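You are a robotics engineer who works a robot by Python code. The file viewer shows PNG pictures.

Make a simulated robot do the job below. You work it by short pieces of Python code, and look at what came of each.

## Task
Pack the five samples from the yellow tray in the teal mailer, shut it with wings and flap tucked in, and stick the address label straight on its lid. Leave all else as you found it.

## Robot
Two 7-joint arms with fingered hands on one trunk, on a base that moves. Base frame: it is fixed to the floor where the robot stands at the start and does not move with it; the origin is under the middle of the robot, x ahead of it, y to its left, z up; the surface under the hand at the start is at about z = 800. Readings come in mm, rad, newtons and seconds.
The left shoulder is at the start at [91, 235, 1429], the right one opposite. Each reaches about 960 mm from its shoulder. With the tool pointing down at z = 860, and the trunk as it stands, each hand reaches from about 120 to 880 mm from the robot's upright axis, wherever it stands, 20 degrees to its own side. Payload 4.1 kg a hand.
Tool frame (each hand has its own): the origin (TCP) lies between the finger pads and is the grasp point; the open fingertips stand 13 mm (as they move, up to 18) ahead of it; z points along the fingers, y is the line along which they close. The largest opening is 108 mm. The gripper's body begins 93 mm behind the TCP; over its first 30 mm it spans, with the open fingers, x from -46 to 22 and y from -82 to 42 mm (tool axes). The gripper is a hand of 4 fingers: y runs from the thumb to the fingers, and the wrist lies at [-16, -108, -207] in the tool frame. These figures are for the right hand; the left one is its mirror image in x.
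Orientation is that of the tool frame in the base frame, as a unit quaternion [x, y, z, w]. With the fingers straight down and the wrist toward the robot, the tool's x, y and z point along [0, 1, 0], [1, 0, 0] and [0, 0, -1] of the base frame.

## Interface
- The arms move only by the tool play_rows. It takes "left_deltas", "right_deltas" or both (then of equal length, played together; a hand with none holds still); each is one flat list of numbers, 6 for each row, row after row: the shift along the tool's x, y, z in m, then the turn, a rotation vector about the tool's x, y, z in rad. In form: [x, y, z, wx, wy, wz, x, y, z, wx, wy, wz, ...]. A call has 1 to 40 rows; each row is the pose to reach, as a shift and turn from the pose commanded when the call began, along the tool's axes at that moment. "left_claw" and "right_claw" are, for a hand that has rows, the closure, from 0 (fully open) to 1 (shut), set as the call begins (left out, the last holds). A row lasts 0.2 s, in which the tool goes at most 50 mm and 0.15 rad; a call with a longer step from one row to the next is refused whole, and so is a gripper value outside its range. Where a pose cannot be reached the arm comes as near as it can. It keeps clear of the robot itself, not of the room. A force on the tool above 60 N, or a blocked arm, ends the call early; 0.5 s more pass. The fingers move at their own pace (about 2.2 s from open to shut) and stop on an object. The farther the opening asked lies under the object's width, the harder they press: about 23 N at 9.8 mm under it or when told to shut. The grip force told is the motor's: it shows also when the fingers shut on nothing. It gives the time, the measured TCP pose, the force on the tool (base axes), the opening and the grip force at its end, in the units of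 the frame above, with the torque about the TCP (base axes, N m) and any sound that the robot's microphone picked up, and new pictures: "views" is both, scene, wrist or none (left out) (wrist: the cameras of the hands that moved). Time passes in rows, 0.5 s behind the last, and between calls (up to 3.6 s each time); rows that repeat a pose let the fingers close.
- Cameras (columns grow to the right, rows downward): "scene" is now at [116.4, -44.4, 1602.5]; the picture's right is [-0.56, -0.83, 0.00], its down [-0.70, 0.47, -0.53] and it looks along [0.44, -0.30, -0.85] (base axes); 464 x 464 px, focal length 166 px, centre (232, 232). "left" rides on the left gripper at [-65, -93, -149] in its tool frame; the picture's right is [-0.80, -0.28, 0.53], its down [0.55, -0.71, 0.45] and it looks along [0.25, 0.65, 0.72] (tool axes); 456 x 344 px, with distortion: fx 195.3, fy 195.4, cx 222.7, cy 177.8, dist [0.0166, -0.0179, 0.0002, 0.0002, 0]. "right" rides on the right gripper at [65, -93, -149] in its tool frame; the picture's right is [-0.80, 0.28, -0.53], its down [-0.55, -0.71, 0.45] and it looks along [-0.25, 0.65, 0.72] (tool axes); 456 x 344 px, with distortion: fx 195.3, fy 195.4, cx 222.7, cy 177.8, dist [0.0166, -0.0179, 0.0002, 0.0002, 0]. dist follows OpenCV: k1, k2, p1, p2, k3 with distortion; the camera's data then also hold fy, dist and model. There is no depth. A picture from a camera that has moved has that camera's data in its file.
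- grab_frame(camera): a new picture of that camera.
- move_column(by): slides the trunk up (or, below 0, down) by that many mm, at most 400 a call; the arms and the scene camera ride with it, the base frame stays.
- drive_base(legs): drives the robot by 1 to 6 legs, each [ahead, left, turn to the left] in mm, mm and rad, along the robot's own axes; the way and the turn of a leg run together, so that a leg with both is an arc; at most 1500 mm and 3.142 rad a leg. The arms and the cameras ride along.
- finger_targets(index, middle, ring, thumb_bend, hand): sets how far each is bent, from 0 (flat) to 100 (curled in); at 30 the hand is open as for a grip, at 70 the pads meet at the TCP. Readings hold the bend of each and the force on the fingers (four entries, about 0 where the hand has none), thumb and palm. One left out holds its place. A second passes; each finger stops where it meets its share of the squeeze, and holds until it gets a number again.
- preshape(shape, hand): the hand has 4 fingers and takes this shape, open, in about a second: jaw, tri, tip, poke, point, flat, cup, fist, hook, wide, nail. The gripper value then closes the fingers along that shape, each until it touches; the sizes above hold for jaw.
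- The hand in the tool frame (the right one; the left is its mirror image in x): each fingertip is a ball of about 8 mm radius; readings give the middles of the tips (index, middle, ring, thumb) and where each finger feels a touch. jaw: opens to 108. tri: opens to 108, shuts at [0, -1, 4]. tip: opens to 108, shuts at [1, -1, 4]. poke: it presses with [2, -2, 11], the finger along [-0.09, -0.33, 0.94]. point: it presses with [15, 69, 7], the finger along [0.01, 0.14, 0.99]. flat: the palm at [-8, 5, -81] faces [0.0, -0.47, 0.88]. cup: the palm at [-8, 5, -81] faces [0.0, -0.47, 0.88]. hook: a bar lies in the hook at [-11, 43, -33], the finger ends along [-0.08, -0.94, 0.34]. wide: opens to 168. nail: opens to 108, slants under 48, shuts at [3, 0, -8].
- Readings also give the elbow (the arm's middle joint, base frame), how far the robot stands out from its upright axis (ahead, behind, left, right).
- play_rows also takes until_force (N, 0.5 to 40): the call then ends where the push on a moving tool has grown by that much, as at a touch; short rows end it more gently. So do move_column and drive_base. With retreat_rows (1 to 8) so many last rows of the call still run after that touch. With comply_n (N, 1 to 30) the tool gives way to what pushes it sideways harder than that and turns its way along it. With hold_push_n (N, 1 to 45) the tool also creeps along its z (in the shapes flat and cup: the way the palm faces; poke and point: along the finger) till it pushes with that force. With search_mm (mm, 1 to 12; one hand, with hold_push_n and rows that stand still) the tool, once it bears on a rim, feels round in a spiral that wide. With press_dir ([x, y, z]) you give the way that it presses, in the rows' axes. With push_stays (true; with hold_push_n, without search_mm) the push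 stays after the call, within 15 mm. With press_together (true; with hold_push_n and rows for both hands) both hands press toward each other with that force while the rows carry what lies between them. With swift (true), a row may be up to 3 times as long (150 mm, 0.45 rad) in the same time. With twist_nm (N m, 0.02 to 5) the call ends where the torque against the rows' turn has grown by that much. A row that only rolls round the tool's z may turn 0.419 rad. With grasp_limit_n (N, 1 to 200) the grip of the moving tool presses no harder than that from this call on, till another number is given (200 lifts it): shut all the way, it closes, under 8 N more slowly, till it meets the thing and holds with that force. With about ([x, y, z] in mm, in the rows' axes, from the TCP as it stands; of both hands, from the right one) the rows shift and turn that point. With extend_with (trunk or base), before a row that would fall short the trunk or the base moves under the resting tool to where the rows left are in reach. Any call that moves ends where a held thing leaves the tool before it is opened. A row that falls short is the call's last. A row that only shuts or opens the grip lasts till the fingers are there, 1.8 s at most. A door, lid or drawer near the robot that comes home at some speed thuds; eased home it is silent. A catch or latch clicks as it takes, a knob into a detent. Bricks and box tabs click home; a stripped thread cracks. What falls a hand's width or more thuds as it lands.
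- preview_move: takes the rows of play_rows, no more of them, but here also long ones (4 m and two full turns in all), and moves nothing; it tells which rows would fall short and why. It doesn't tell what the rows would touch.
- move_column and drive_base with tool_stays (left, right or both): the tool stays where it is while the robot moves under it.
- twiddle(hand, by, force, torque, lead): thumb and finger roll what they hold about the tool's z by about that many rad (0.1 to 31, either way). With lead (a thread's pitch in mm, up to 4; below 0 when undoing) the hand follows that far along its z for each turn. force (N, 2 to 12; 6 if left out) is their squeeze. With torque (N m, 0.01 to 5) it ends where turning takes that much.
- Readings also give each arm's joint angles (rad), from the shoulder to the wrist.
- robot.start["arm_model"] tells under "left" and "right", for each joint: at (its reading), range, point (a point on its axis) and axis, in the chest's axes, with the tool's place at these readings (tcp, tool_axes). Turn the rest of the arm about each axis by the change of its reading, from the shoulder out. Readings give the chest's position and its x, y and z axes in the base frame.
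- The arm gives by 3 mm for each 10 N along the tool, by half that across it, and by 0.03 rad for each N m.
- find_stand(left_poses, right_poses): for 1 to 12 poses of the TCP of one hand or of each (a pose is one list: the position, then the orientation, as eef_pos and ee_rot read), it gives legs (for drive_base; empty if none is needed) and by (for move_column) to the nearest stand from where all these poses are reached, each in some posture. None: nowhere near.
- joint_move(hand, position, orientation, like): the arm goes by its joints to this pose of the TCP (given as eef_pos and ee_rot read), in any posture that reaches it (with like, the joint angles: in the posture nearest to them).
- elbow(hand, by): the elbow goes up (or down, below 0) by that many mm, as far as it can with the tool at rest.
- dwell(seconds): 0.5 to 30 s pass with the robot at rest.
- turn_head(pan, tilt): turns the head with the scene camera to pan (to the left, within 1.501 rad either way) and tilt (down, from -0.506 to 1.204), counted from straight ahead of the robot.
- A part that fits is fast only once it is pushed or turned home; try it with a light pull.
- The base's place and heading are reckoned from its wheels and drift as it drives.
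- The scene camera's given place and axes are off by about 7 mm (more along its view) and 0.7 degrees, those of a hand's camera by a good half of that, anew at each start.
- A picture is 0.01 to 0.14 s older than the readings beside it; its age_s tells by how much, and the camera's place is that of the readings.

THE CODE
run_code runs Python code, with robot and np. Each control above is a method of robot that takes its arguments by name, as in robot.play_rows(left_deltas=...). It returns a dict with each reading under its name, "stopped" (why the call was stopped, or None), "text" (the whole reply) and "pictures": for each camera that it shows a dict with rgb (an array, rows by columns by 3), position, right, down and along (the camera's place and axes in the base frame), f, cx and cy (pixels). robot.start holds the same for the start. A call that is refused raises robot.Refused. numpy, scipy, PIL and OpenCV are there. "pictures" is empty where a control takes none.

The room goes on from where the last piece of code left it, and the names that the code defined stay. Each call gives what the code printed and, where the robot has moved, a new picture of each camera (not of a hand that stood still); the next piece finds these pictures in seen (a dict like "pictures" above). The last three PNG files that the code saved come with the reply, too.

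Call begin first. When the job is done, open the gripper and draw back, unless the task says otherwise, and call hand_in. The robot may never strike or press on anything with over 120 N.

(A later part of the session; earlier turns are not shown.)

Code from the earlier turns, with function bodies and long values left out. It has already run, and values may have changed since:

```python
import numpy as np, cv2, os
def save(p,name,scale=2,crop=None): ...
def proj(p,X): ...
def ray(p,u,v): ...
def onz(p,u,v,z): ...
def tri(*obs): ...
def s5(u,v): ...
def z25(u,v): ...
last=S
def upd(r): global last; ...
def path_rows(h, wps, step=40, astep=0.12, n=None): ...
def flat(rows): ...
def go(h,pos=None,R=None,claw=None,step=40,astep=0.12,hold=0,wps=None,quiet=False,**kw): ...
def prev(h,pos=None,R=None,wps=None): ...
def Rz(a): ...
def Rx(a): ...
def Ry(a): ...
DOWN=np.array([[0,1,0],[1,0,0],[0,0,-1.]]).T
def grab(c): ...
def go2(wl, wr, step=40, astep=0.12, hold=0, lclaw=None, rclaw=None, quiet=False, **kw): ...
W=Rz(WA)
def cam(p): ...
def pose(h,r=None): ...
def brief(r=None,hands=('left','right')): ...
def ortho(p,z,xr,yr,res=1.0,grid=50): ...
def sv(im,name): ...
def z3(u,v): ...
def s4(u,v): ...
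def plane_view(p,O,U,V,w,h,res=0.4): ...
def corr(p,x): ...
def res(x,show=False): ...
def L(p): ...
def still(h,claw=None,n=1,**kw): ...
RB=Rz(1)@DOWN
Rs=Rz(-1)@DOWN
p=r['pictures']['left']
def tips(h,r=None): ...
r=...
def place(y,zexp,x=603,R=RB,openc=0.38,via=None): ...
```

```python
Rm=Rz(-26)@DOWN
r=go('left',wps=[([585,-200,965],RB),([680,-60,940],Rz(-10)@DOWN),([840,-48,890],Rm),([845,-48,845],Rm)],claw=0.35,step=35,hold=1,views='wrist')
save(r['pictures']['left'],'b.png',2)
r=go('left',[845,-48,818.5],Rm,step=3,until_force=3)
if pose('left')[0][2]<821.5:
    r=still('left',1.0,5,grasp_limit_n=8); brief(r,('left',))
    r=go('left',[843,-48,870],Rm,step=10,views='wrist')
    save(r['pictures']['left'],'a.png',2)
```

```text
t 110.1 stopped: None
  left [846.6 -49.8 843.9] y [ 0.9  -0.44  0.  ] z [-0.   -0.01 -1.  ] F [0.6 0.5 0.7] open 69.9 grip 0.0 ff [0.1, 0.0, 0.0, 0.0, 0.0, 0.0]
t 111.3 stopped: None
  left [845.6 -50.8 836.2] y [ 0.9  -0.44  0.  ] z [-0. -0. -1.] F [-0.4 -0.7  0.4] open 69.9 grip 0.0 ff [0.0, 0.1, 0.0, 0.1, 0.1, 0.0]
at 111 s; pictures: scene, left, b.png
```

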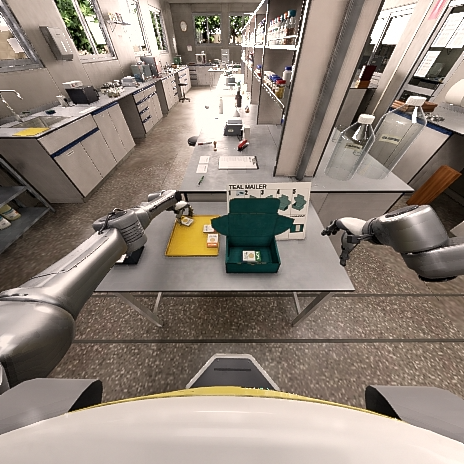

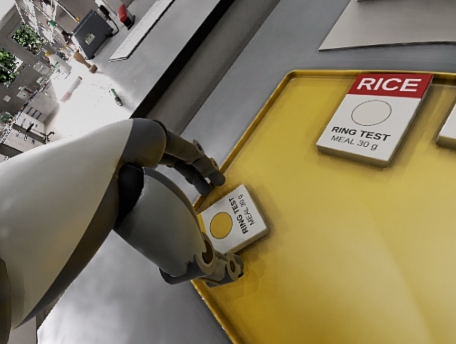

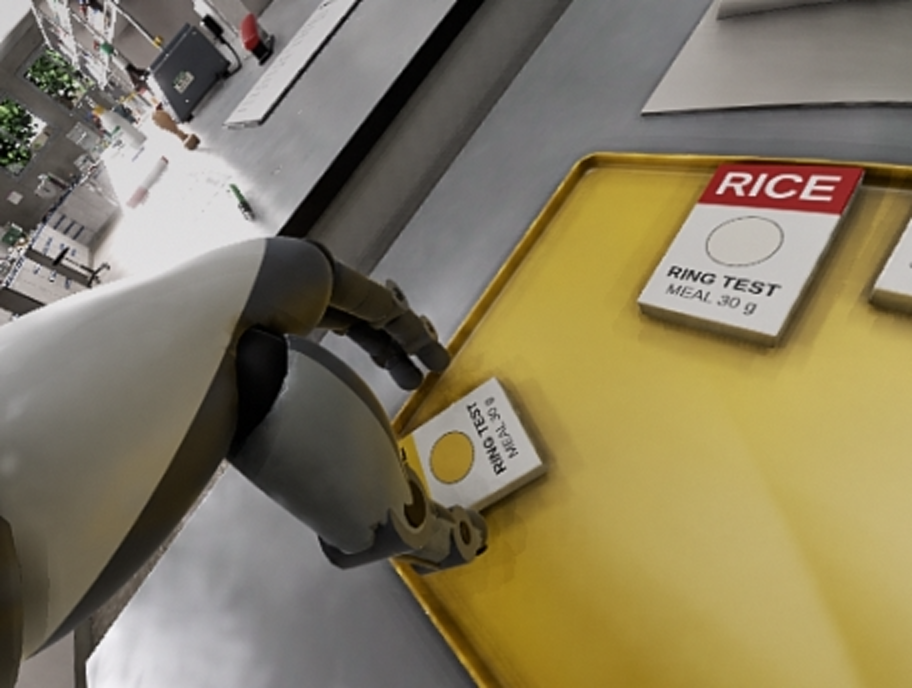

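```python
print(r['text'])
```

```text
t: 111.3
left_eef_pos: [755.9, -382.5, 836.2]
left_ee_rot: [0.938, 0.346, -0.002, 0.001]
left_wrist_force: [-0.7, -0.5, 0.4]
left_ft_torque: [-0.02, 0.0, 0.03]
left_opening: 69.9
left_grip_force: 0.0
left_shape: tri
left_bend: [44.0, 44.0, 95.0, 45.0]
left_finger forces: [0.0, 0.1, 0.0, 0.1, 0.1, 0.0]
left_fingertips: [[-8.7, 43.4, 4.4], [8.8, 43.6, 3.8], [26.2, -8.3, -60.4], [4.5, -43.2, 3.0]]
left_joint angles: [1.1, 0.436, -1.094, 0.436, 1.613, -0.635, -0.466]
left_elbow: [388.7, -197.3, 1177.6]
left hand out of reach, approached as far as the arm can: row 4 (row 4: the arm is stretched; short by 4.0 mm and 0.0 rad)
right_eef_pos: [178.0, -798.2, 1068.7]
right_ee_rot: [0.836, 0.549, 0.0, -0.002]
right_wrist_force: [-0.3, 0.3, -0.3]
right_ft_torque: [-0.01, 0.03, 0.04]
right_opening: 107.9
right_grip_force: 0.1
right_shape: jaw
right_bend: [30.0, 30.0, 30.0, 30.0]
right_finger forces: [0.1, 0.1, 0.0, 0.0, 0.0, 0.0]
right_fingertips: [[9.6, 61.1, 3.5], [-10.0, 61.2, 4.3], [-28.3, 62.8, 0.4], [-6.9, -60.3, 2.1]]
right_joint angles: [-0.864, 2.321, 0.258, 2.431, 0.305, -0.649, 2.014]
right_elbow: [-154.7, -879.4, 1505.6]
left joints allow a turn about the tool's z of: [0.0, 0.0]
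trunk travel left (down, up): [-820.0, 120.0]
robot x, y, heading: [-135.6, -305.9, -0.413]
stands out: [923.0, 289.0, 392.0, 623.0]
chest position: [-127.3, -307.0, 1313.3]
chest axes: [[0.9181, -0.3964, -0.0042], [0.3964, 0.9181, 0.0007], [0.0036, -0.0023, 1.0]]
head pan, tilt: [0.002, 0.85]
at 111 s; pictures: none, as the robot has not moved
```

```python
r=go('left',[840,-48,860],Rm)
r=upd(robot.move_column(by=-90,tool_stays='left')); brief()
r=go('left',[844.5,-48,840],Rm,hold=2)
r=go('left',[844.5,-48,818.5],Rm,step=3,until_force=3)
if pose('left')[0][2]<821.5:
    r=still('left',1.0,5,grasp_limit_n=8); brief(r,('left',))
    r=go('left',[843,-48,870],Rm,step=10,views='wrist')
    save(r['pictures']['left'],'a.png',2)
```

```text
t 112.0 stopped: None
  left [837.8 -44.9 862.4] y [ 0.9  -0.44  0.  ] z [ 0.01  0.01 -1.  ] F [-0.2  0.9  0.2] open 69.9 grip 0.0 ff [0.0, 0.0, 0.1, 0.0, 0.1, 0.0]
t 114.0 stopped: None
  left [839.8 -46.1 862.4] y [ 0.9  -0.44  0.  ] z [ 0.01  0.01 -1.  ] F [ 0.5 -0.3 -0.1] open 69.9 grip 0.1 ff [0.1, 0.0, 0.0, 0.0, 0.0, 0.1]
  right [ 482.3 -662.5  977.3] y [ 1. -0. -0.] z [-0.  0. -1.] F [ 0.6 -0.5 -0.1] open 107.9 grip 0.0 ff [0.1, 0.0, 0.0, 0.1, 0.0, 0.1]
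t 115.8 stopped: None
  left [844.2 -47.2 840.7] y [ 0.9  -0.44 -0.  ] z [-0. -0. -1.] F [0.3 0.6 0.8] open 69.9 grip 0.2 ff [0.0, 0.0, 0.0, 0.0, 0.0, 0.0]
t 117.8 stopped: None
  left [843.4 -48.5 817.4] y [ 0.9  -0.43  0.  ] z [ 0. -0. -1.] F [-0.3 -0.   0.6] open 69.9 grip 0.1 ff [0.1, 0.0, 0.1, 0.0, 0.1, 0.0]
t 119.9 stopped: None
  left [843.4 -48.9 817.7] y [ 0.9  -0.43  0.  ] z [ 0. -0. -1.] F [ 0.1  0.1 -0.1] open 49.8 grip 7.3 ff [3.3, 3.8, 0.1, 0.0, 7.3, 0.0]
   left_touch [[-8.6, 27.2, 4.8], [9.6, 27.4, 4.5], None, [3.6, -28.4, 2.7]]
t 121.6 stopped: None
  left [842.8 -47.5 869.1] y [ 0.9  -0.43  0.  ] z [ 0. -0. -1.] F [ 0.3 -0.1 -1.2] open 50.3 grip 8.1 ff [4.0, 3.5, 0.0, 0.0, 7.6, 0.0]
   left_touch [[-9.0, 27.4, 3.8], [8.8, 27.3, 3.7], None, [3.6, -28.0, 3.4]]
at 122 s; pictures: scene, right, left, a.png
```

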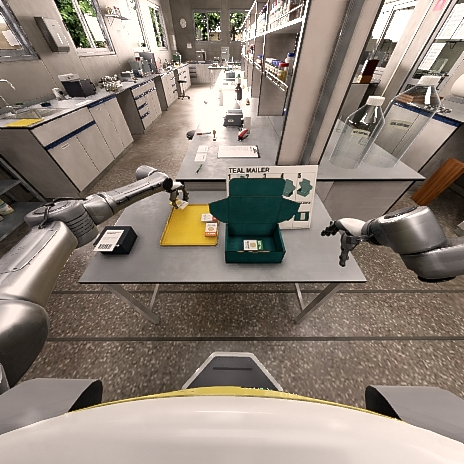

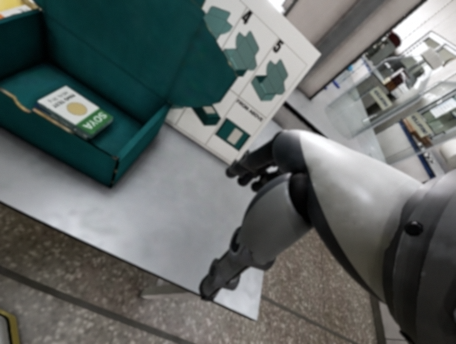

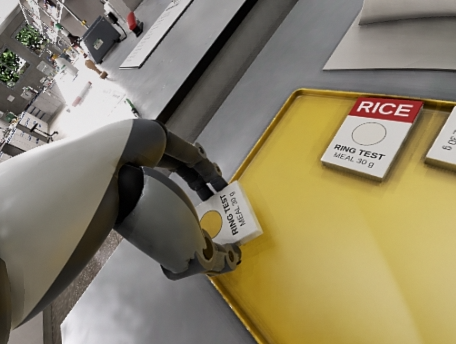

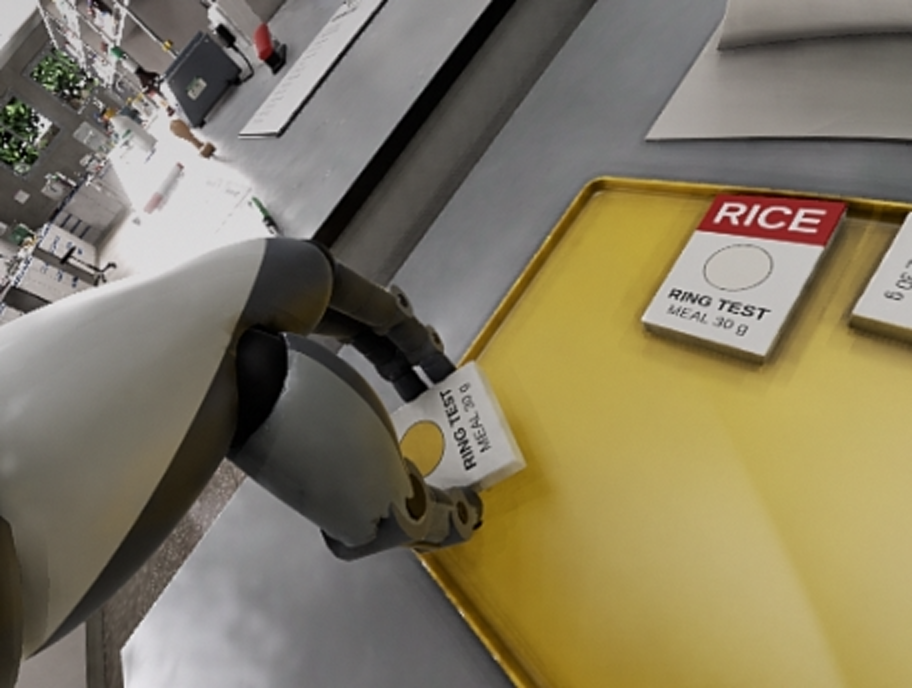

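```python
print(place(-428,840,via=[([720,-60,930],Rz(-12)@DOWN)]))
print(last['left_elbow'],last['left_joint angles'])
```

```text
t 127.5 stopped: None
  left [ 601.  -427.5  859.1] y [ 1.    0.01 -0.  ] z [-0.  0. -1.] F [-0.   0.9 -0.3] open 50.9 grip 7.7 ff [4.2, 3.4, 0.1, 0.0, 7.6, 0.1]
   left_touch [[-8.8, 27.3, 3.9], [8.9, 27.4, 4.2], None, [2.9, -28.2, 2.9]]
t 130.0 stopped: stopped in row 10 (left hand): the force on the tool changed by as much as was asked; the commanded pose now lies on the row's line, as far along as the tool got
  left [ 603.5 -428.5  840.2] y [ 1.    0.01 -0.  ] z [-0.  0. -1.] F [-0.6  0.3  1.6] open 49.8 grip 8.2 ff [3.4, 4.0, 0.1, 0.1, 7.3, 0.0]
   left_touch [[-10.7, 26.9, 5.1], [8.8, 27.5, 3.7], None, [3.3, -28.1, 2.2]]
t 133.9 stopped: None
  left [ 589.3 -427.4  964.6] y [1.   0.02 0.01] z [ 0.01  0.   -1.  ] F [-0.4  1.   0.3] open 68.0 grip 0.0 ff [0.0, 0.1, 0.1, 0.0, 0.0, 0.0]
840.1999999999999
[382.4, -253.1, 1114.8] [1.222, 0.332, -1.257, 1.901, 0.607, -1.765, 1.677]
at 134 s; pictures: scene, left, a.png
```

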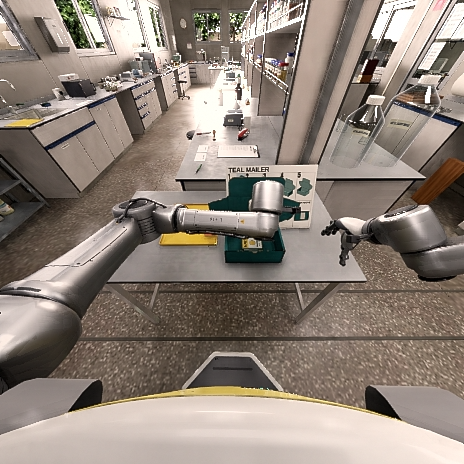

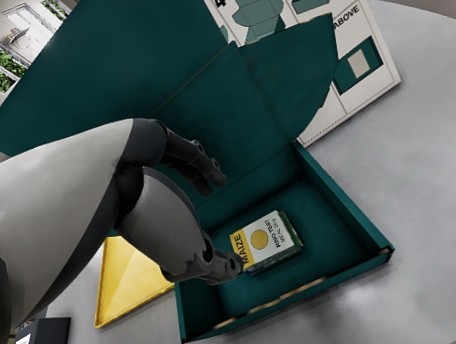

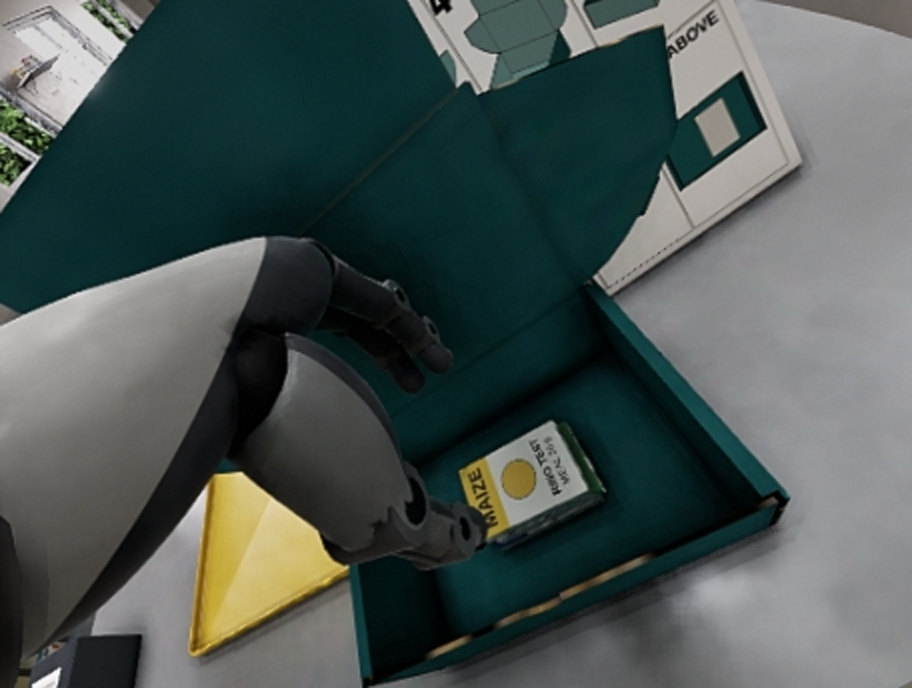

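```python
r=go('left',wps=[([585,-200,965],RB),([640,-80,940],RB)],step=35)
r=upd(robot.preshape(shape='tip',hand='left'))
Rr=Rz(3)@Rx(-22)@DOWN
r=go('left',wps=[([780,-100,900],Rr),([793,-172,845],Rr)],claw=0.33,step=30,hold=2,views='both')
save(r['pictures']['left'],'a.png',2)
print(tips('left'))
```

```text
t 137.2 stopped: None
  left [641.2 -80.7 940.9] y [ 1.    0.01 -0.  ] z [-0.  0. -1.] F [ 0.2 -0.4  0.4] open 68.0 grip 0.1 ff [0.1, 0.1, 0.0, 0.0, 0.1, 0.0]
t 140.9 stopped: None
  left [ 791.4 -173.2  843.7] y [ 1.    0.05 -0.  ] z [ 0.02 -0.38 -0.93] F [-0.9  0.1 -0.5] open 74.7 grip 0.1 ff [0.0, 0.0, 0.0, 0.1, 0.0, 0.0]
[[ 835.795 -172.327  839.185]
 [ 785.701 -144.401  886.912]
 [ 781.574 -126.408  889.645]
 [ 747.875 -172.229  840.418]]
at 141 s; pictures: scene, left, a.png
```

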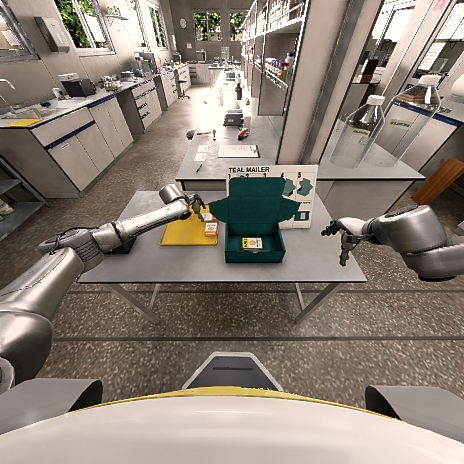

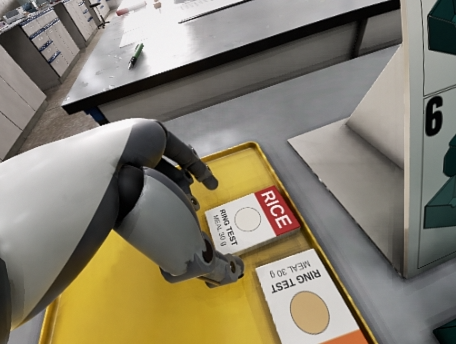

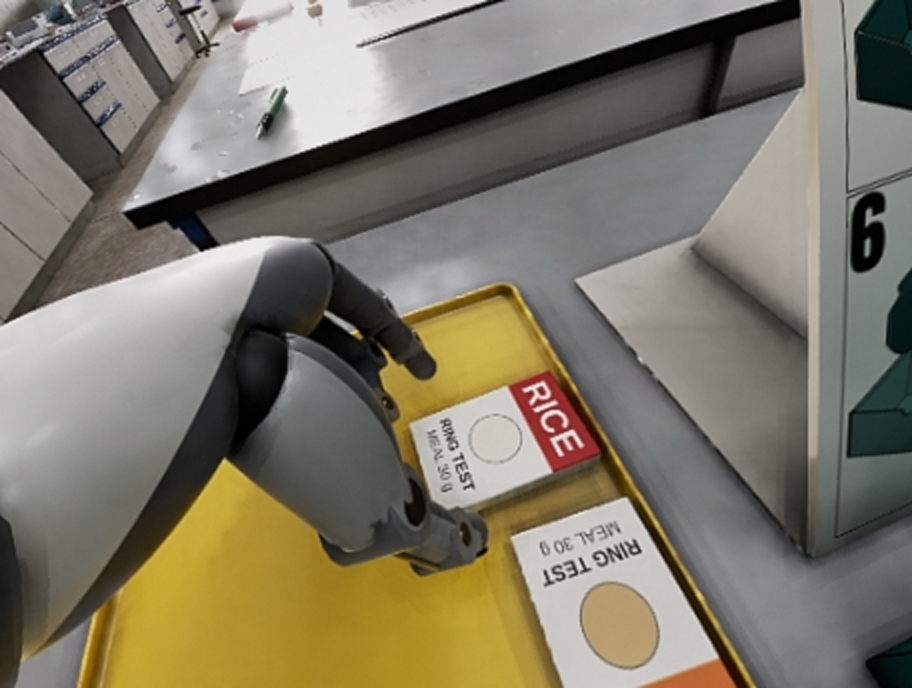

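```python
r=go('left',[793,-173,815],Rr,step=3,until_force=2.5)
P=pose('left')[0]
if P[2]<821:
    r=go('left',P+[0,0,1.5],Rr)
    r=still('left',1.0,5,grasp_limit_n=8); brief(r,('left',))
    r=go('left',wps=[(P+[0,5,4],Rr),([760,-70,P[2]+4],Rr),([760,-70,P[2]+1.5],Rr)],step=12,views='wrist')
    save(r['pictures']['left'],'b.png',2)
    r=still('left',0.25,4)
    r=go('left',[740,-70,900],Rr,step=20,views='wrist')
    p=r['pictures']['left']
    sv(ortho(L(p),821.5,(640,860),(-260,0),0.33,25),'a.png')
```

```text
t 143.7 stopped: stopped in row 10 (left hand): the force on the tool changed by as much as was asked; the commanded pose now lies on the row's line, as far along as the tool got
  left [ 795.9 -172.9  819.9] y [ 1.    0.05 -0.  ] z [ 0.02 -0.38 -0.93] F [-0.4  0.1  1.3] open 74.8 grip 0.1 ff [0.0, 0.0, 0.0, 0.1, 0.5, 0.1]
   left_touch [None, None, None, [10.6, -46.5, 11.2]]
t 144.2 stopped: None
  left [ 793.2 -173.1  820.6] y [1.   0.05 0.01] z [ 0.02 -0.37 -0.93] F [-0.4  0.7 -0.1] open 74.8 grip 0.3 ff [0.0, 0.0, 0.0, 0.0, 0.1, 0.1]
t 146.9 stopped: None
  left [ 793.4 -173.4  820.6] y [1.   0.05 0.  ] z [ 0.02 -0.37 -0.93] F [ 1.   0.3 -0.2] open 49.5 grip 8.0 ff [7.3, 0.0, 0.1, 0.1, 7.3, 0.0]
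   left_touch [[0.1, 24.8, 5.4], None, None, [4.0, -30.5, 2.8]]
t 149.8 stopped: None
  left [761.7 -66.4 821.6] y [ 1.    0.05 -0.  ] z [ 0.02 -0.38 -0.93] F [-0.1 -0.   1. ] open 50.4 grip 7.7 ff [7.0, 0.0, 0.1, 0.1, 6.9, 0.0]
   left_touch [[-0.5, 24.8, 4.5], None, None, [4.3, -30.3, 4.3]]
t 153.3 stopped: None
  left [738.1 -71.9 900.4] y [1.   0.05 0.01] z [ 0.03 -0.37 -0.93] F [ 0.3 -0.1  0.7] open 82.9 grip 0.2 ff [0.0, 0.0, 0.0, 0.0, 0.0, 0.1]
at 153 s; pictures: scene, left, b.png, a.png
```

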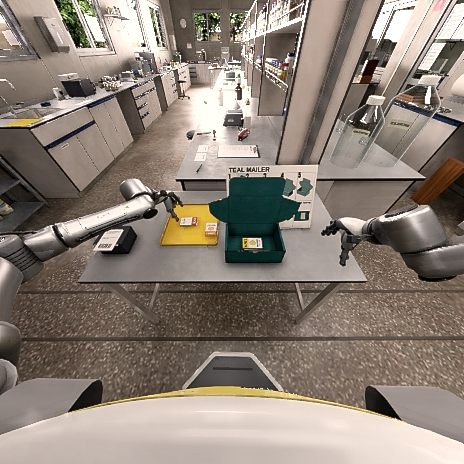

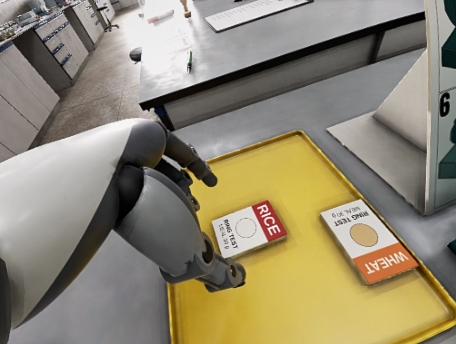

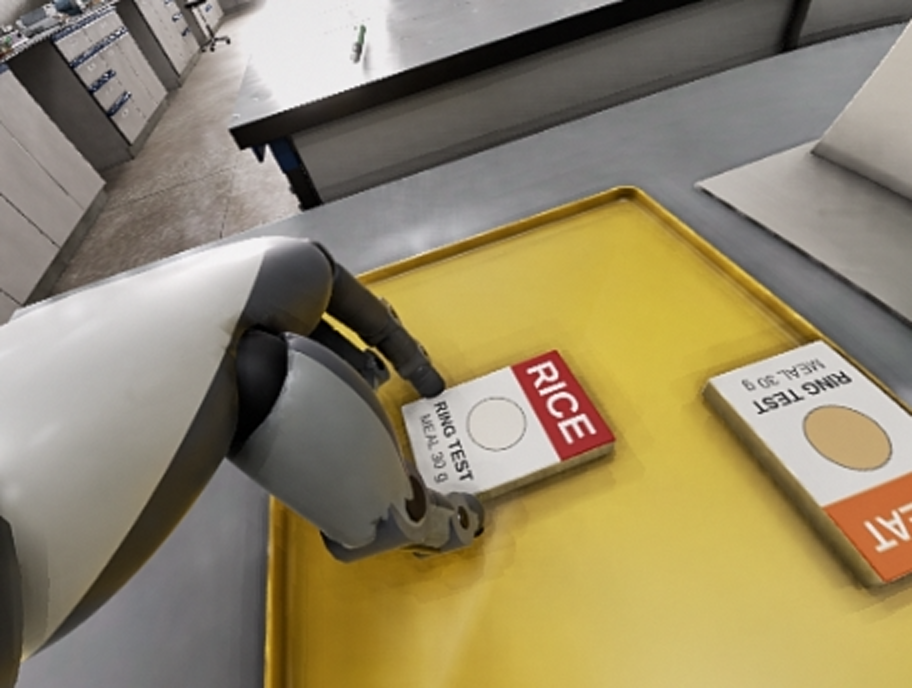

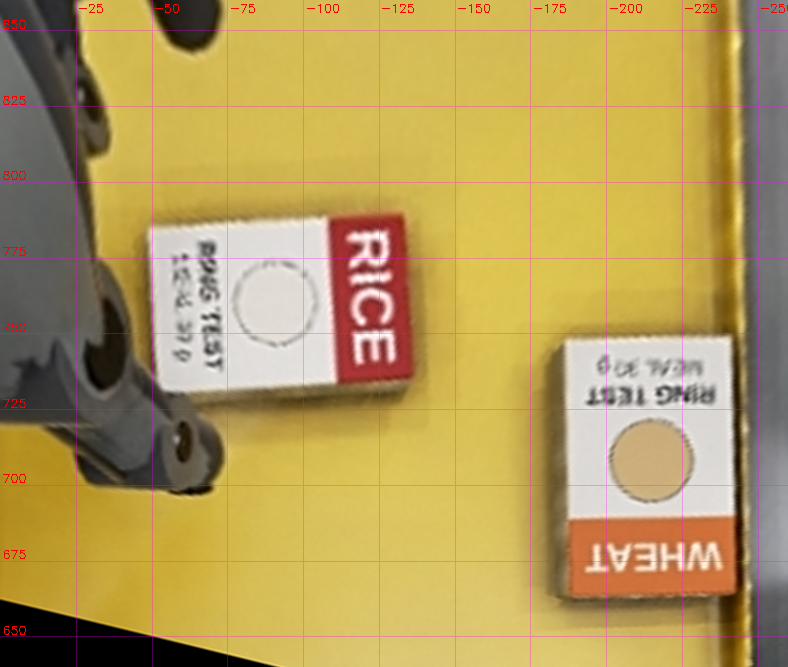

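```python
def pick(x,y,yaw):
    R=Rz(yaw)@DOWN
    go('left',wps=[([x,y,890],R),([x,y,842],R)],claw=0.28,step=25,hold=2)
    go('left',[x,y,818.5],R,step=3,until_force=3)
    if pose('left')[0][2]>821.5: print('high'); return False
    r=still('left',1.0,5,grasp_limit_n=8); brief(r,('left',))
    r=go('left',[x,y,870],R,step=10,views='wrist')
    save(r['pictures']['left'],'b.png',2)
    return 46<r['left_opening']<56
r=upd(robot.preshape(shape='tri',hand='left'))
if pick(760,-92,3):
    print(place(-416,851,via=[([680,-90,930],RB)]))
```

```text
t 155.9 stopped: None
  left [762.  -92.3 839.3] y [ 1.    0.05 -0.  ] z [-0.  0. -1.] F [-0.7 -0.5  0. ] open 80.8 grip 0.2 ff [0.0, 0.0, 0.0, 0.1, 0.0, 0.0]
t 157.8 stopped: None
  left [759.2 -92.8 819.8] y [1.   0.05 0.  ] z [ 0.  0. -1.] F [ 0.2  0.2 -0.3] open 80.8 grip 0.0 ff [0.0, 0.0, 0.0, 0.0, 0.0, 0.0]
t 160.5 stopped: None
  left [758.1 -91.5 818.1] y [1.   0.05 0.  ] z [ 0.  0. -1.] F [ 0.2 -0.7  0.3] open 48.5 grip 8.1 ff [4.4, 3.9, 0.1, 0.0, 8.3, 0.1]
   left_touch [[-9.4, 23.1, 4.3], [8.8, 22.5, 4.0], None, [4.0, -32.3, 3.4]]
t 162.2 stopped: None
  left [759.8 -93.2 872.1] y [1.   0.05 0.  ] z [ 0.  0. -1.] F [0.1 0.  0.1] open 48.4 grip 8.0 ff [4.4, 4.0, 0.0, 0.1, 8.3, 0.0]
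   left_touch [[-9.5, 22.6, 4.4], [9.2, 23.3, 3.8], None, [4.0, -31.6, 2.5]]
t 166.9 stopped: None
  left [ 602.5 -415.9  868.4] y [ 1.    0.01 -0.  ] z [-0.  0. -1.] F [ 0.4 -0.9 -0.7] open 48.2 grip 7.6 ff [3.8, 3.9, 0.0, 0.0, 7.8, 0.0]
   left_touch [[-10.2, 23.7, 4.0], [8.7, 23.4, 4.4], None, [4.4, -31.8, 3.6]]
t 169.1 stopped: stopped in row 9 (left hand): the force on the tool changed by as much as was asked; the commanded pose now lies on the row's line, as far along as the tool got
  left [ 603.6 -415.1  855.2] y [ 1.    0.01 -0.  ] z [-0.  0. -1.] F [-0.1 -0.4  0.1] open 48.1 grip 7.9 ff [4.4, 4.2, 0.0, 0.0, 8.6, 0.1]
   left_touch [[-8.2, 24.3, 5.1], [9.0, 23.3, 3.5], None, [4.9, -31.7, 2.9]]
t 173.0 stopped: None
  left [ 588.8 -415.6  963.8] y [ 1.    0.01 -0.  ] z [-0.  0. -1.] F [-0.6 -0.1 -0.4] open 68.0 grip 0.0 ff [0.0, 0.1, 0.2, 0.1, 0.0, 0.0]
855.1999999999999
at 173 s; pictures: scene, left, b.png, a.png
```

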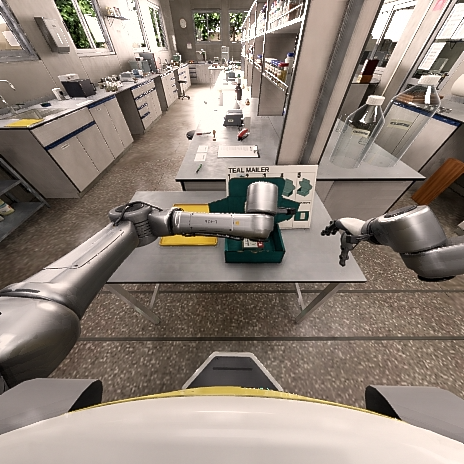

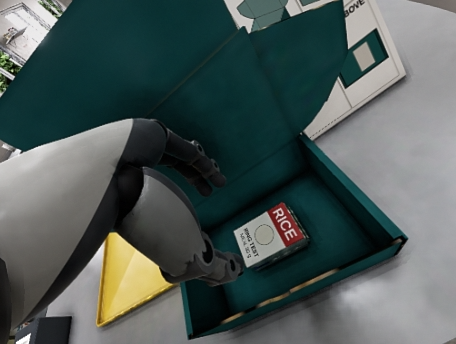

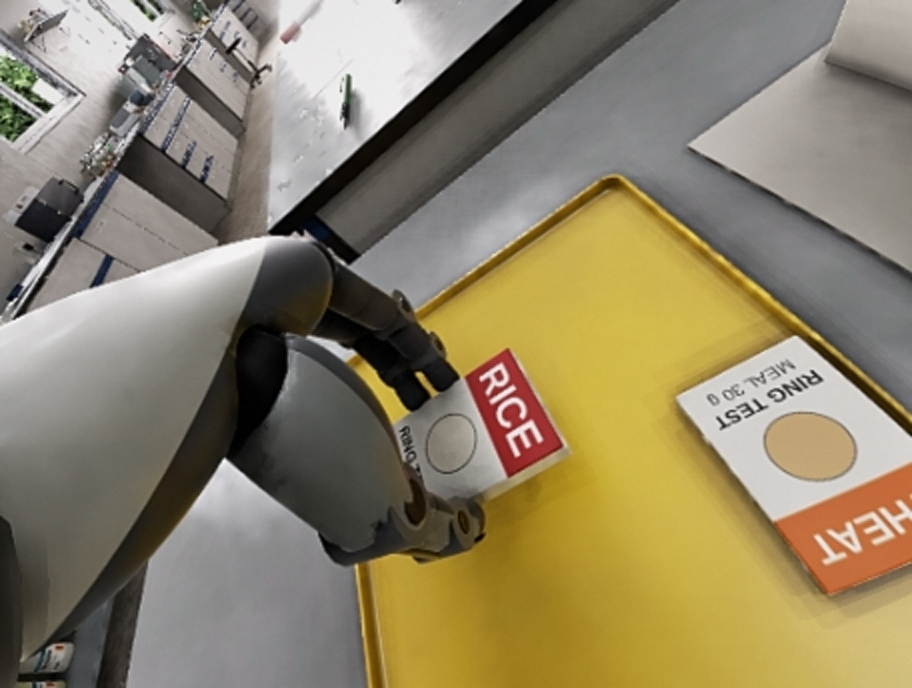

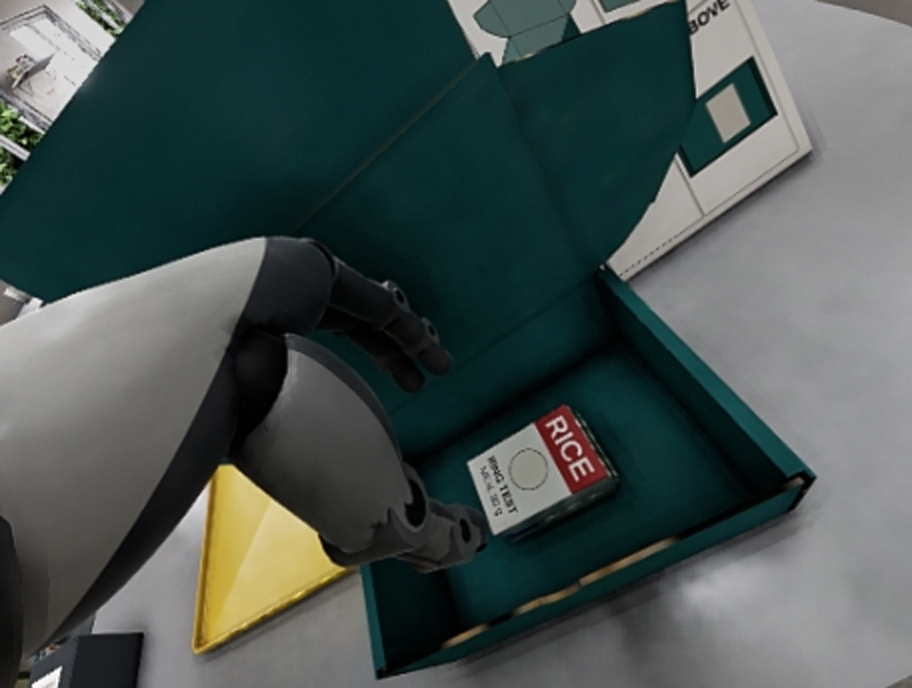

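```python
r=go('left',wps=[([585,-200,965],RB),([640,-80,940],RB)],step=35)
r=upd(robot.preshape(shape='tip',hand='left'))
Rw=Rz(1)@Rx(-25)@DOWN
r=go('left',wps=[([706,-110,870],Rw),([707,-206,845],Rw)],claw=0.02,step=25,hold=2,views='both')
save(r['pictures']['left'],'a.png',2)
print(tips('left'))
```

```text
t 176.2 stopped: None
  left [637.6 -79.3 936.7] y [1.   0.03 0.  ] z [ 0. -0. -1.] F [0.2 0.6 0.2] open 68.0 grip 0.0 ff [0.1, 0.0, 0.0, 0.1, 0.0, 0.0]
t 180.6 stopped: None
  left [ 707.3 -206.   847.2] y [1.   0.02 0.  ] z [ 0.01 -0.42 -0.91] F [-0.3 -0.3  0.5] open 100.2 grip 0.2 ff [0.0, 0.1, 0.0, 0.0, 0.1, 0.1]
[[ 767.675 -206.021  844.801]
 [ 702.691 -175.683  889.198]
 [ 698.143 -156.18   889.755]
 [ 647.373 -201.248  842.25 ]]
at 181 s; pictures: scene, left, a.png
```

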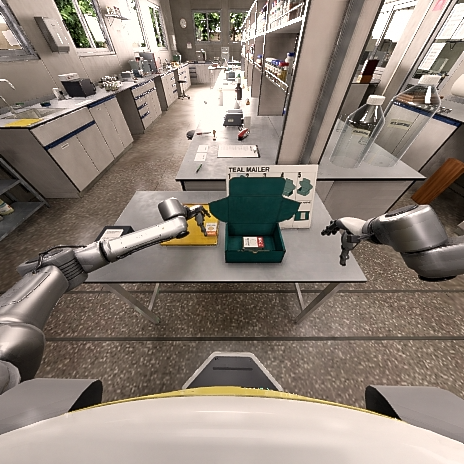

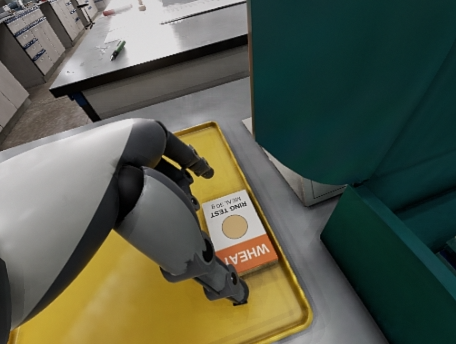

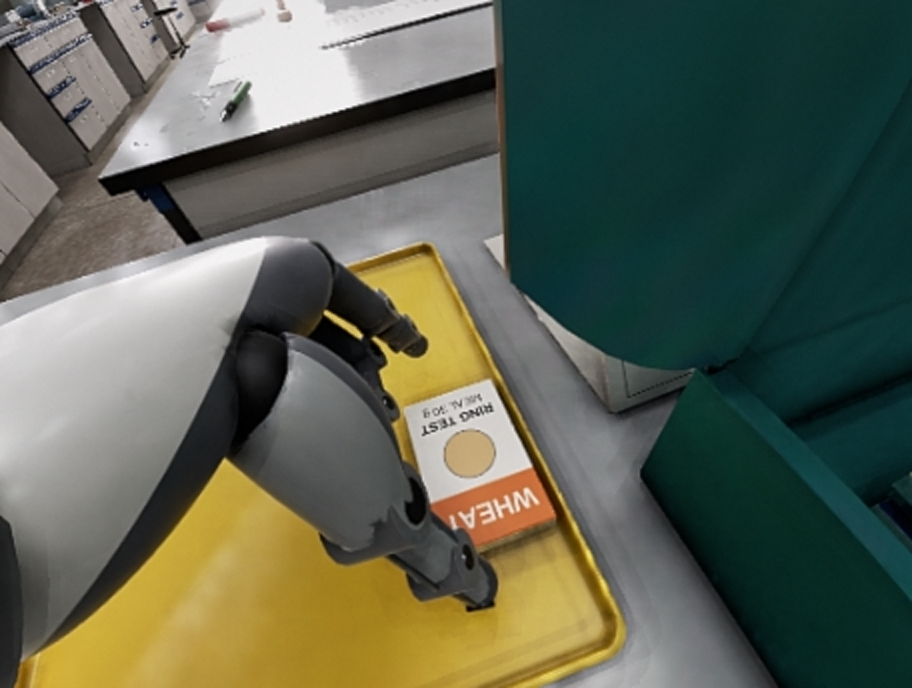

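```python
pw=r['pictures']['left']
r=go('left',[707,-211,815],Rw,step=3,until_force=2.5)
P=pose('left')[0]
if P[2]<822:
    r=go('left',P+[0,0,1.2],Rw)
    r=still('left',1.0,5,grasp_limit_n=8); brief(r,('left',))
    Rw2=Rz(-65)@Rw
    r=go('left',wps=[(P+[0,6,5],Rw),([725,-120,P[2]+5],Rw),([735,-110,P[2]+5],Rw2),([735,-110,P[2]+1.5],Rw2)],step=12,astep=0.1,views='wrist')
    save(r['pictures']['left'],'b.png',2)
    r=still('left',0.0,4)
    r=go('left',wps=[([735,-110,880],Rw2),([715,-70,910],Rz(0)@DOWN)],step=20,views='wrist')
    p=r['pictures']['left']
    sv(ortho(L(p),821.5,(640,860),(-260,0),0.33,25),'a.png')
```

```text
t 183.6 stopped: stopped in row 11 (left hand): the force on the tool changed by as much as was asked; the commanded pose now lies on the row's line, as far along as the tool got
  left [ 706.5 -209.9  816.4] y [ 1.    0.02 -0.  ] z [ 0.01 -0.42 -0.91] F [-0.7 -0.7 -0.2] open 100.2 grip 0.1 ff [0.0, 0.0, 0.0, 0.1, 0.7, 0.0]
   left_touch [None, None, None, [13.1, -65.2, 7.7]]
t 184.1 stopped: None
  left [ 705.  -212.4  817.8] y [1.   0.02 0.  ] z [ 0.01 -0.42 -0.91] F [-0.  -1.  -0.2] open 100.2 grip 0.1 ff [0.0, 0.1, 0.0, 0.0, 0.1, 0.0]
t 186.2 stopped: None
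  left [ 706.2 -212.1  819.8] y [ 1.    0.02 -0.  ] z [ 0.01 -0.42 -0.91] F [-0.  -0.2  2.5] open 82.8 grip 7.9 ff [7.2, 0.0, 0.0, 0.0, 9.5, 0.0]
   left_touch [[-0.2, 41.9, 4.6], None, None, [6.9, -46.0, 5.6]]
t 191.1 stopped: None
  left [ 736.6 -109.6  818.6] y [ 0.51 -0.86 -0.  ] z [-0.36 -0.21 -0.91] F [-0.9 -0.   0.3] open 82.1 grip 7.9 ff [7.2, 0.0, 0.1, 0.0, 7.2, 0.0]
   left_touch [[0.2, 41.8, 4.8], None, None, [6.4, -43.3, 3.4]]
t 196.4 stopped: None
  left [712.8 -70.7 912.9] y [1.   0.01 0.01] z [ 0.01 -0.   -1.  ] F [0.5 0.1 0.3] open 105.5 grip 0.2 ff [0.0, 0.0, 0.0, 0.0, 0.0, 0.0]
at 196 s; pictures: scene, left, b.png, a.png
```

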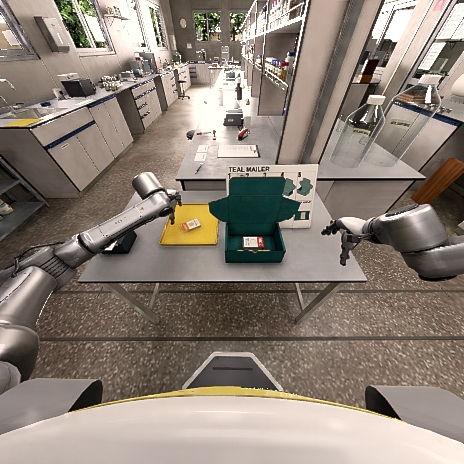

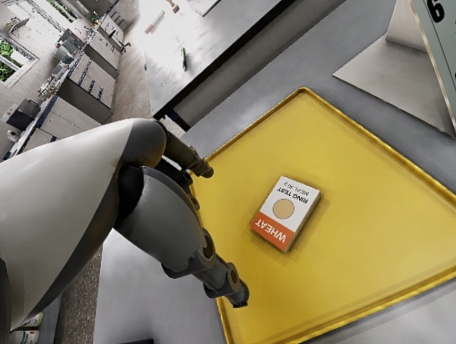

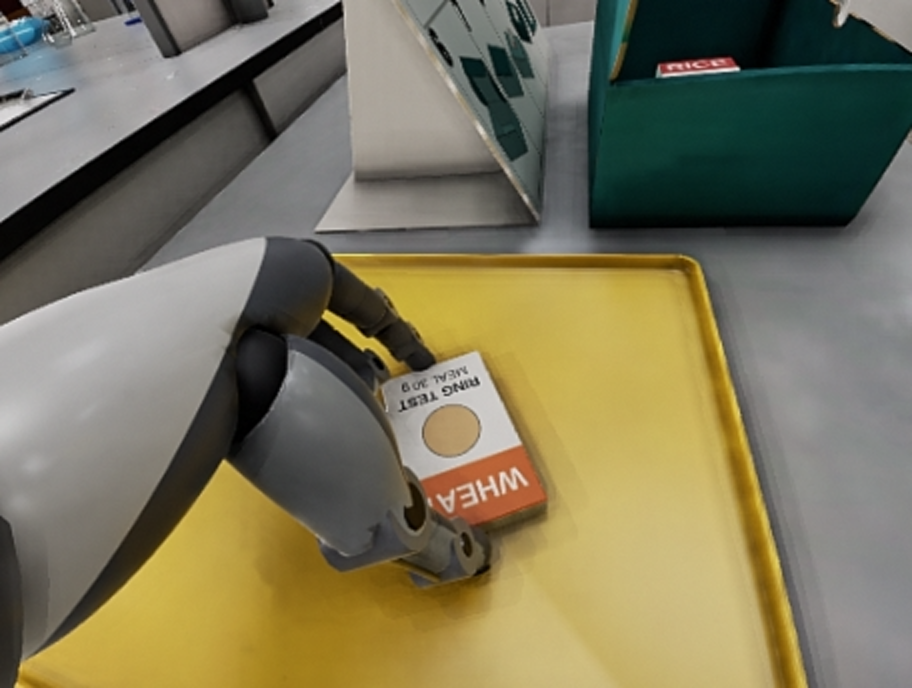

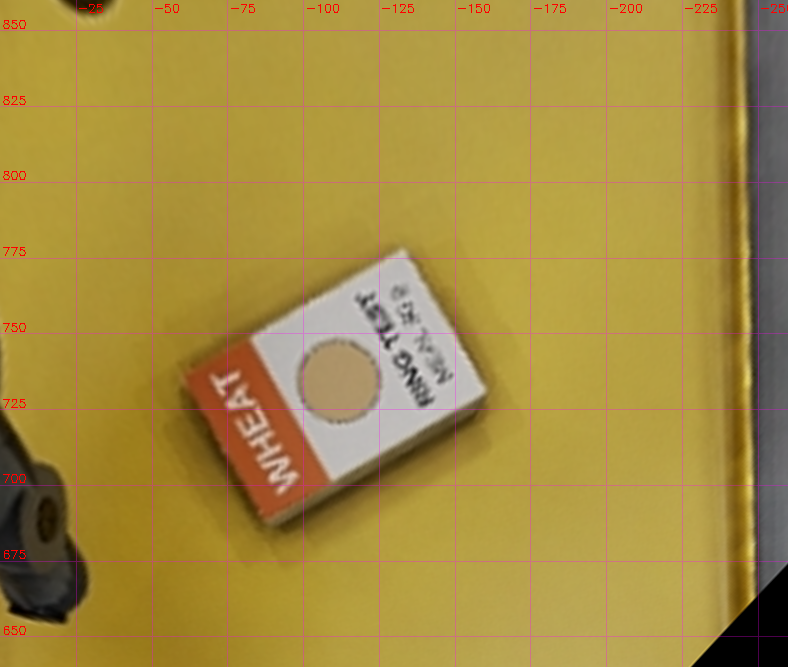

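```python
Rw3=Rz(30)@Rx(-20)@DOWN
r=go('left',wps=[([722,-80,890],Rw3),([733.5,-109,845],Rw3)],claw=0.28,step=20,hold=2)
r=go('left',[734,-109.5,815],Rw3,step=3,until_force=2.5)
P=pose('left')[0]
if P[2]<822:
    r=go('left',P+[0,0,1.2],Rw3)
    r=still('left',1.0,5,grasp_limit_n=9); brief(r,('left',))
    r=go('left',[725,-95,870],Rw3,step=10,views='wrist')
    save(r['pictures']['left'],'b.png',2)
```

```text
t 198.7 stopped: None
  left [ 733.1 -109.5  843.8] y [ 0.87  0.5  -0.  ] z [ 0.17 -0.29 -0.94] F [ 0.4  0.4 -1. ] open 82.0 grip 0.0 ff [0.0, 0.0, 0.0, 0.0, 0.0, 0.1]
t 201.3 stopped: stopped in row 10 (left hand): the force on the tool changed by as much as was asked; the commanded pose now lies on the row's line, as far along as the tool got
  left [ 735.6 -109.5  817.5] y [ 0.87  0.5  -0.  ] z [ 0.17 -0.29 -0.94] F [-0.6  0.9  0. ] open 81.9 grip 0.1 ff [0.0, 0.0, 0.0, 0.0, 0.4, 0.0]
   left_touch [None, None, None, [12.0, -50.9, 11.5]]
t 201.8 stopped: None
  left [ 734.2 -109.   818.3] y [ 0.87  0.5  -0.  ] z [ 0.17 -0.3  -0.94] F [0.7 0.1 1.9] open 81.9 grip 0.0 ff [0.0, 0.0, 0.0, 0.0, 0.9, 0.0]
   left_touch [None, None, None, [12.2, -50.1, 11.5]]
t 205.1 stopped: None
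  left [ 734.2 -109.2  818.4] y [ 0.87  0.5  -0.  ] z [ 0.17 -0.3  -0.94] F [0.3 0.8 0.1] open 49.1 grip 8.9 ff [8.7, 0.0, 0.1, 0.1, 8.7, 0.0]
   left_touch [[0.6, 25.5, 4.4], None, None, [3.8, -29.9, 3.0]]
t 206.8 stopped: None
  left [723.8 -94.8 870.7] y [0.87 0.5  0.01] z [ 0.17 -0.29 -0.94] F [-0.  -0.4  0.3] open 49.0 grip 8.9 ff [8.3, 0.1, 0.0, 0.0, 8.2, 0.1]
   left_touch [[0.3, 24.7, 4.6], None, None, [2.8, -30.1, 3.3]]
at 207 s; pictures: scene, left, b.png
```

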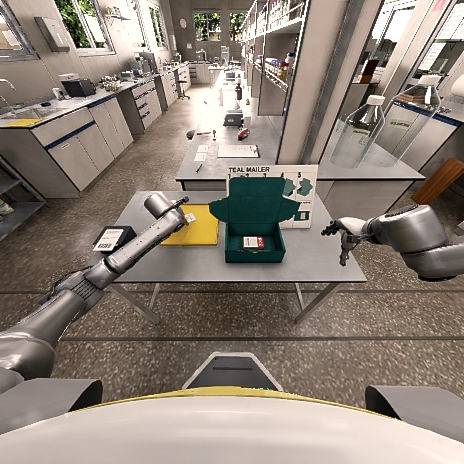

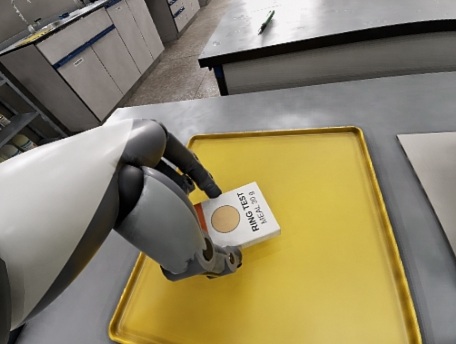

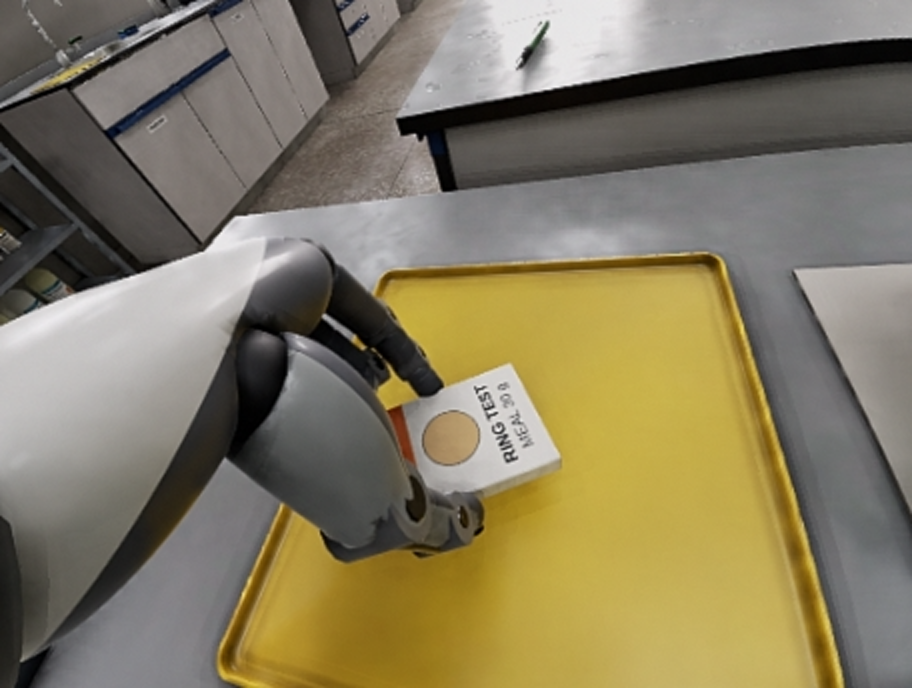

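```python
print(W.T@np.array(last['left_elbow']))
Rw4=Rz(1)@Rx(-20)@DOWN
print(place(-415,864,R=Rw4,via=[([690,-85,930],Rz(15)@Rx(-20)@DOWN)]))
print(W.T@np.array(last['left_elbow']))
```

```text
[301.725  95.155 974.7  ]
t 211.3 stopped: None
  left [ 606.2 -417.8  883.2] y [ 1.    0.02 -0.01] z [ 0.   -0.35 -0.94] F [-0.  -0.7 -0.4] open 49.0 grip 9.2 ff [8.7, 0.0, 0.0, 0.1, 8.7, 0.0]
   left_touch [[-1.0, 25.9, 4.0], None, None, [2.4, -30.3, 2.7]]
t 213.8 stopped: stopped in row 10 (left hand): the force on the tool changed by as much as was asked; the commanded pose now lies on the row's line, as far along as the tool got
  left [ 603.5 -413.   866. ] y [1.   0.02 0.  ] z [ 0.01 -0.35 -0.94] F [-0.5 -0.3  1.2] open 49.1 grip 9.2 ff [8.5, 0.0, 0.1, 0.1, 8.4, 0.0]
   left_touch [[-0.8, 25.2, 3.8], None, None, [2.1, -30.5, 3.1]]
t 217.1 stopped: None
  left [ 588.6 -417.2  965.2] y [ 1.    0.02 -0.  ] z [ 0.   -0.34 -0.94] F [-0.1  0.6  0.8] open 68.8 grip 0.0 ff [0.1, 0.1, 0.0, 0.0, 0.0, 0.1]
865.9999999999999
[380.118 -51.252 987.3  ]
at 217 s; pictures: scene, left, a.png
```

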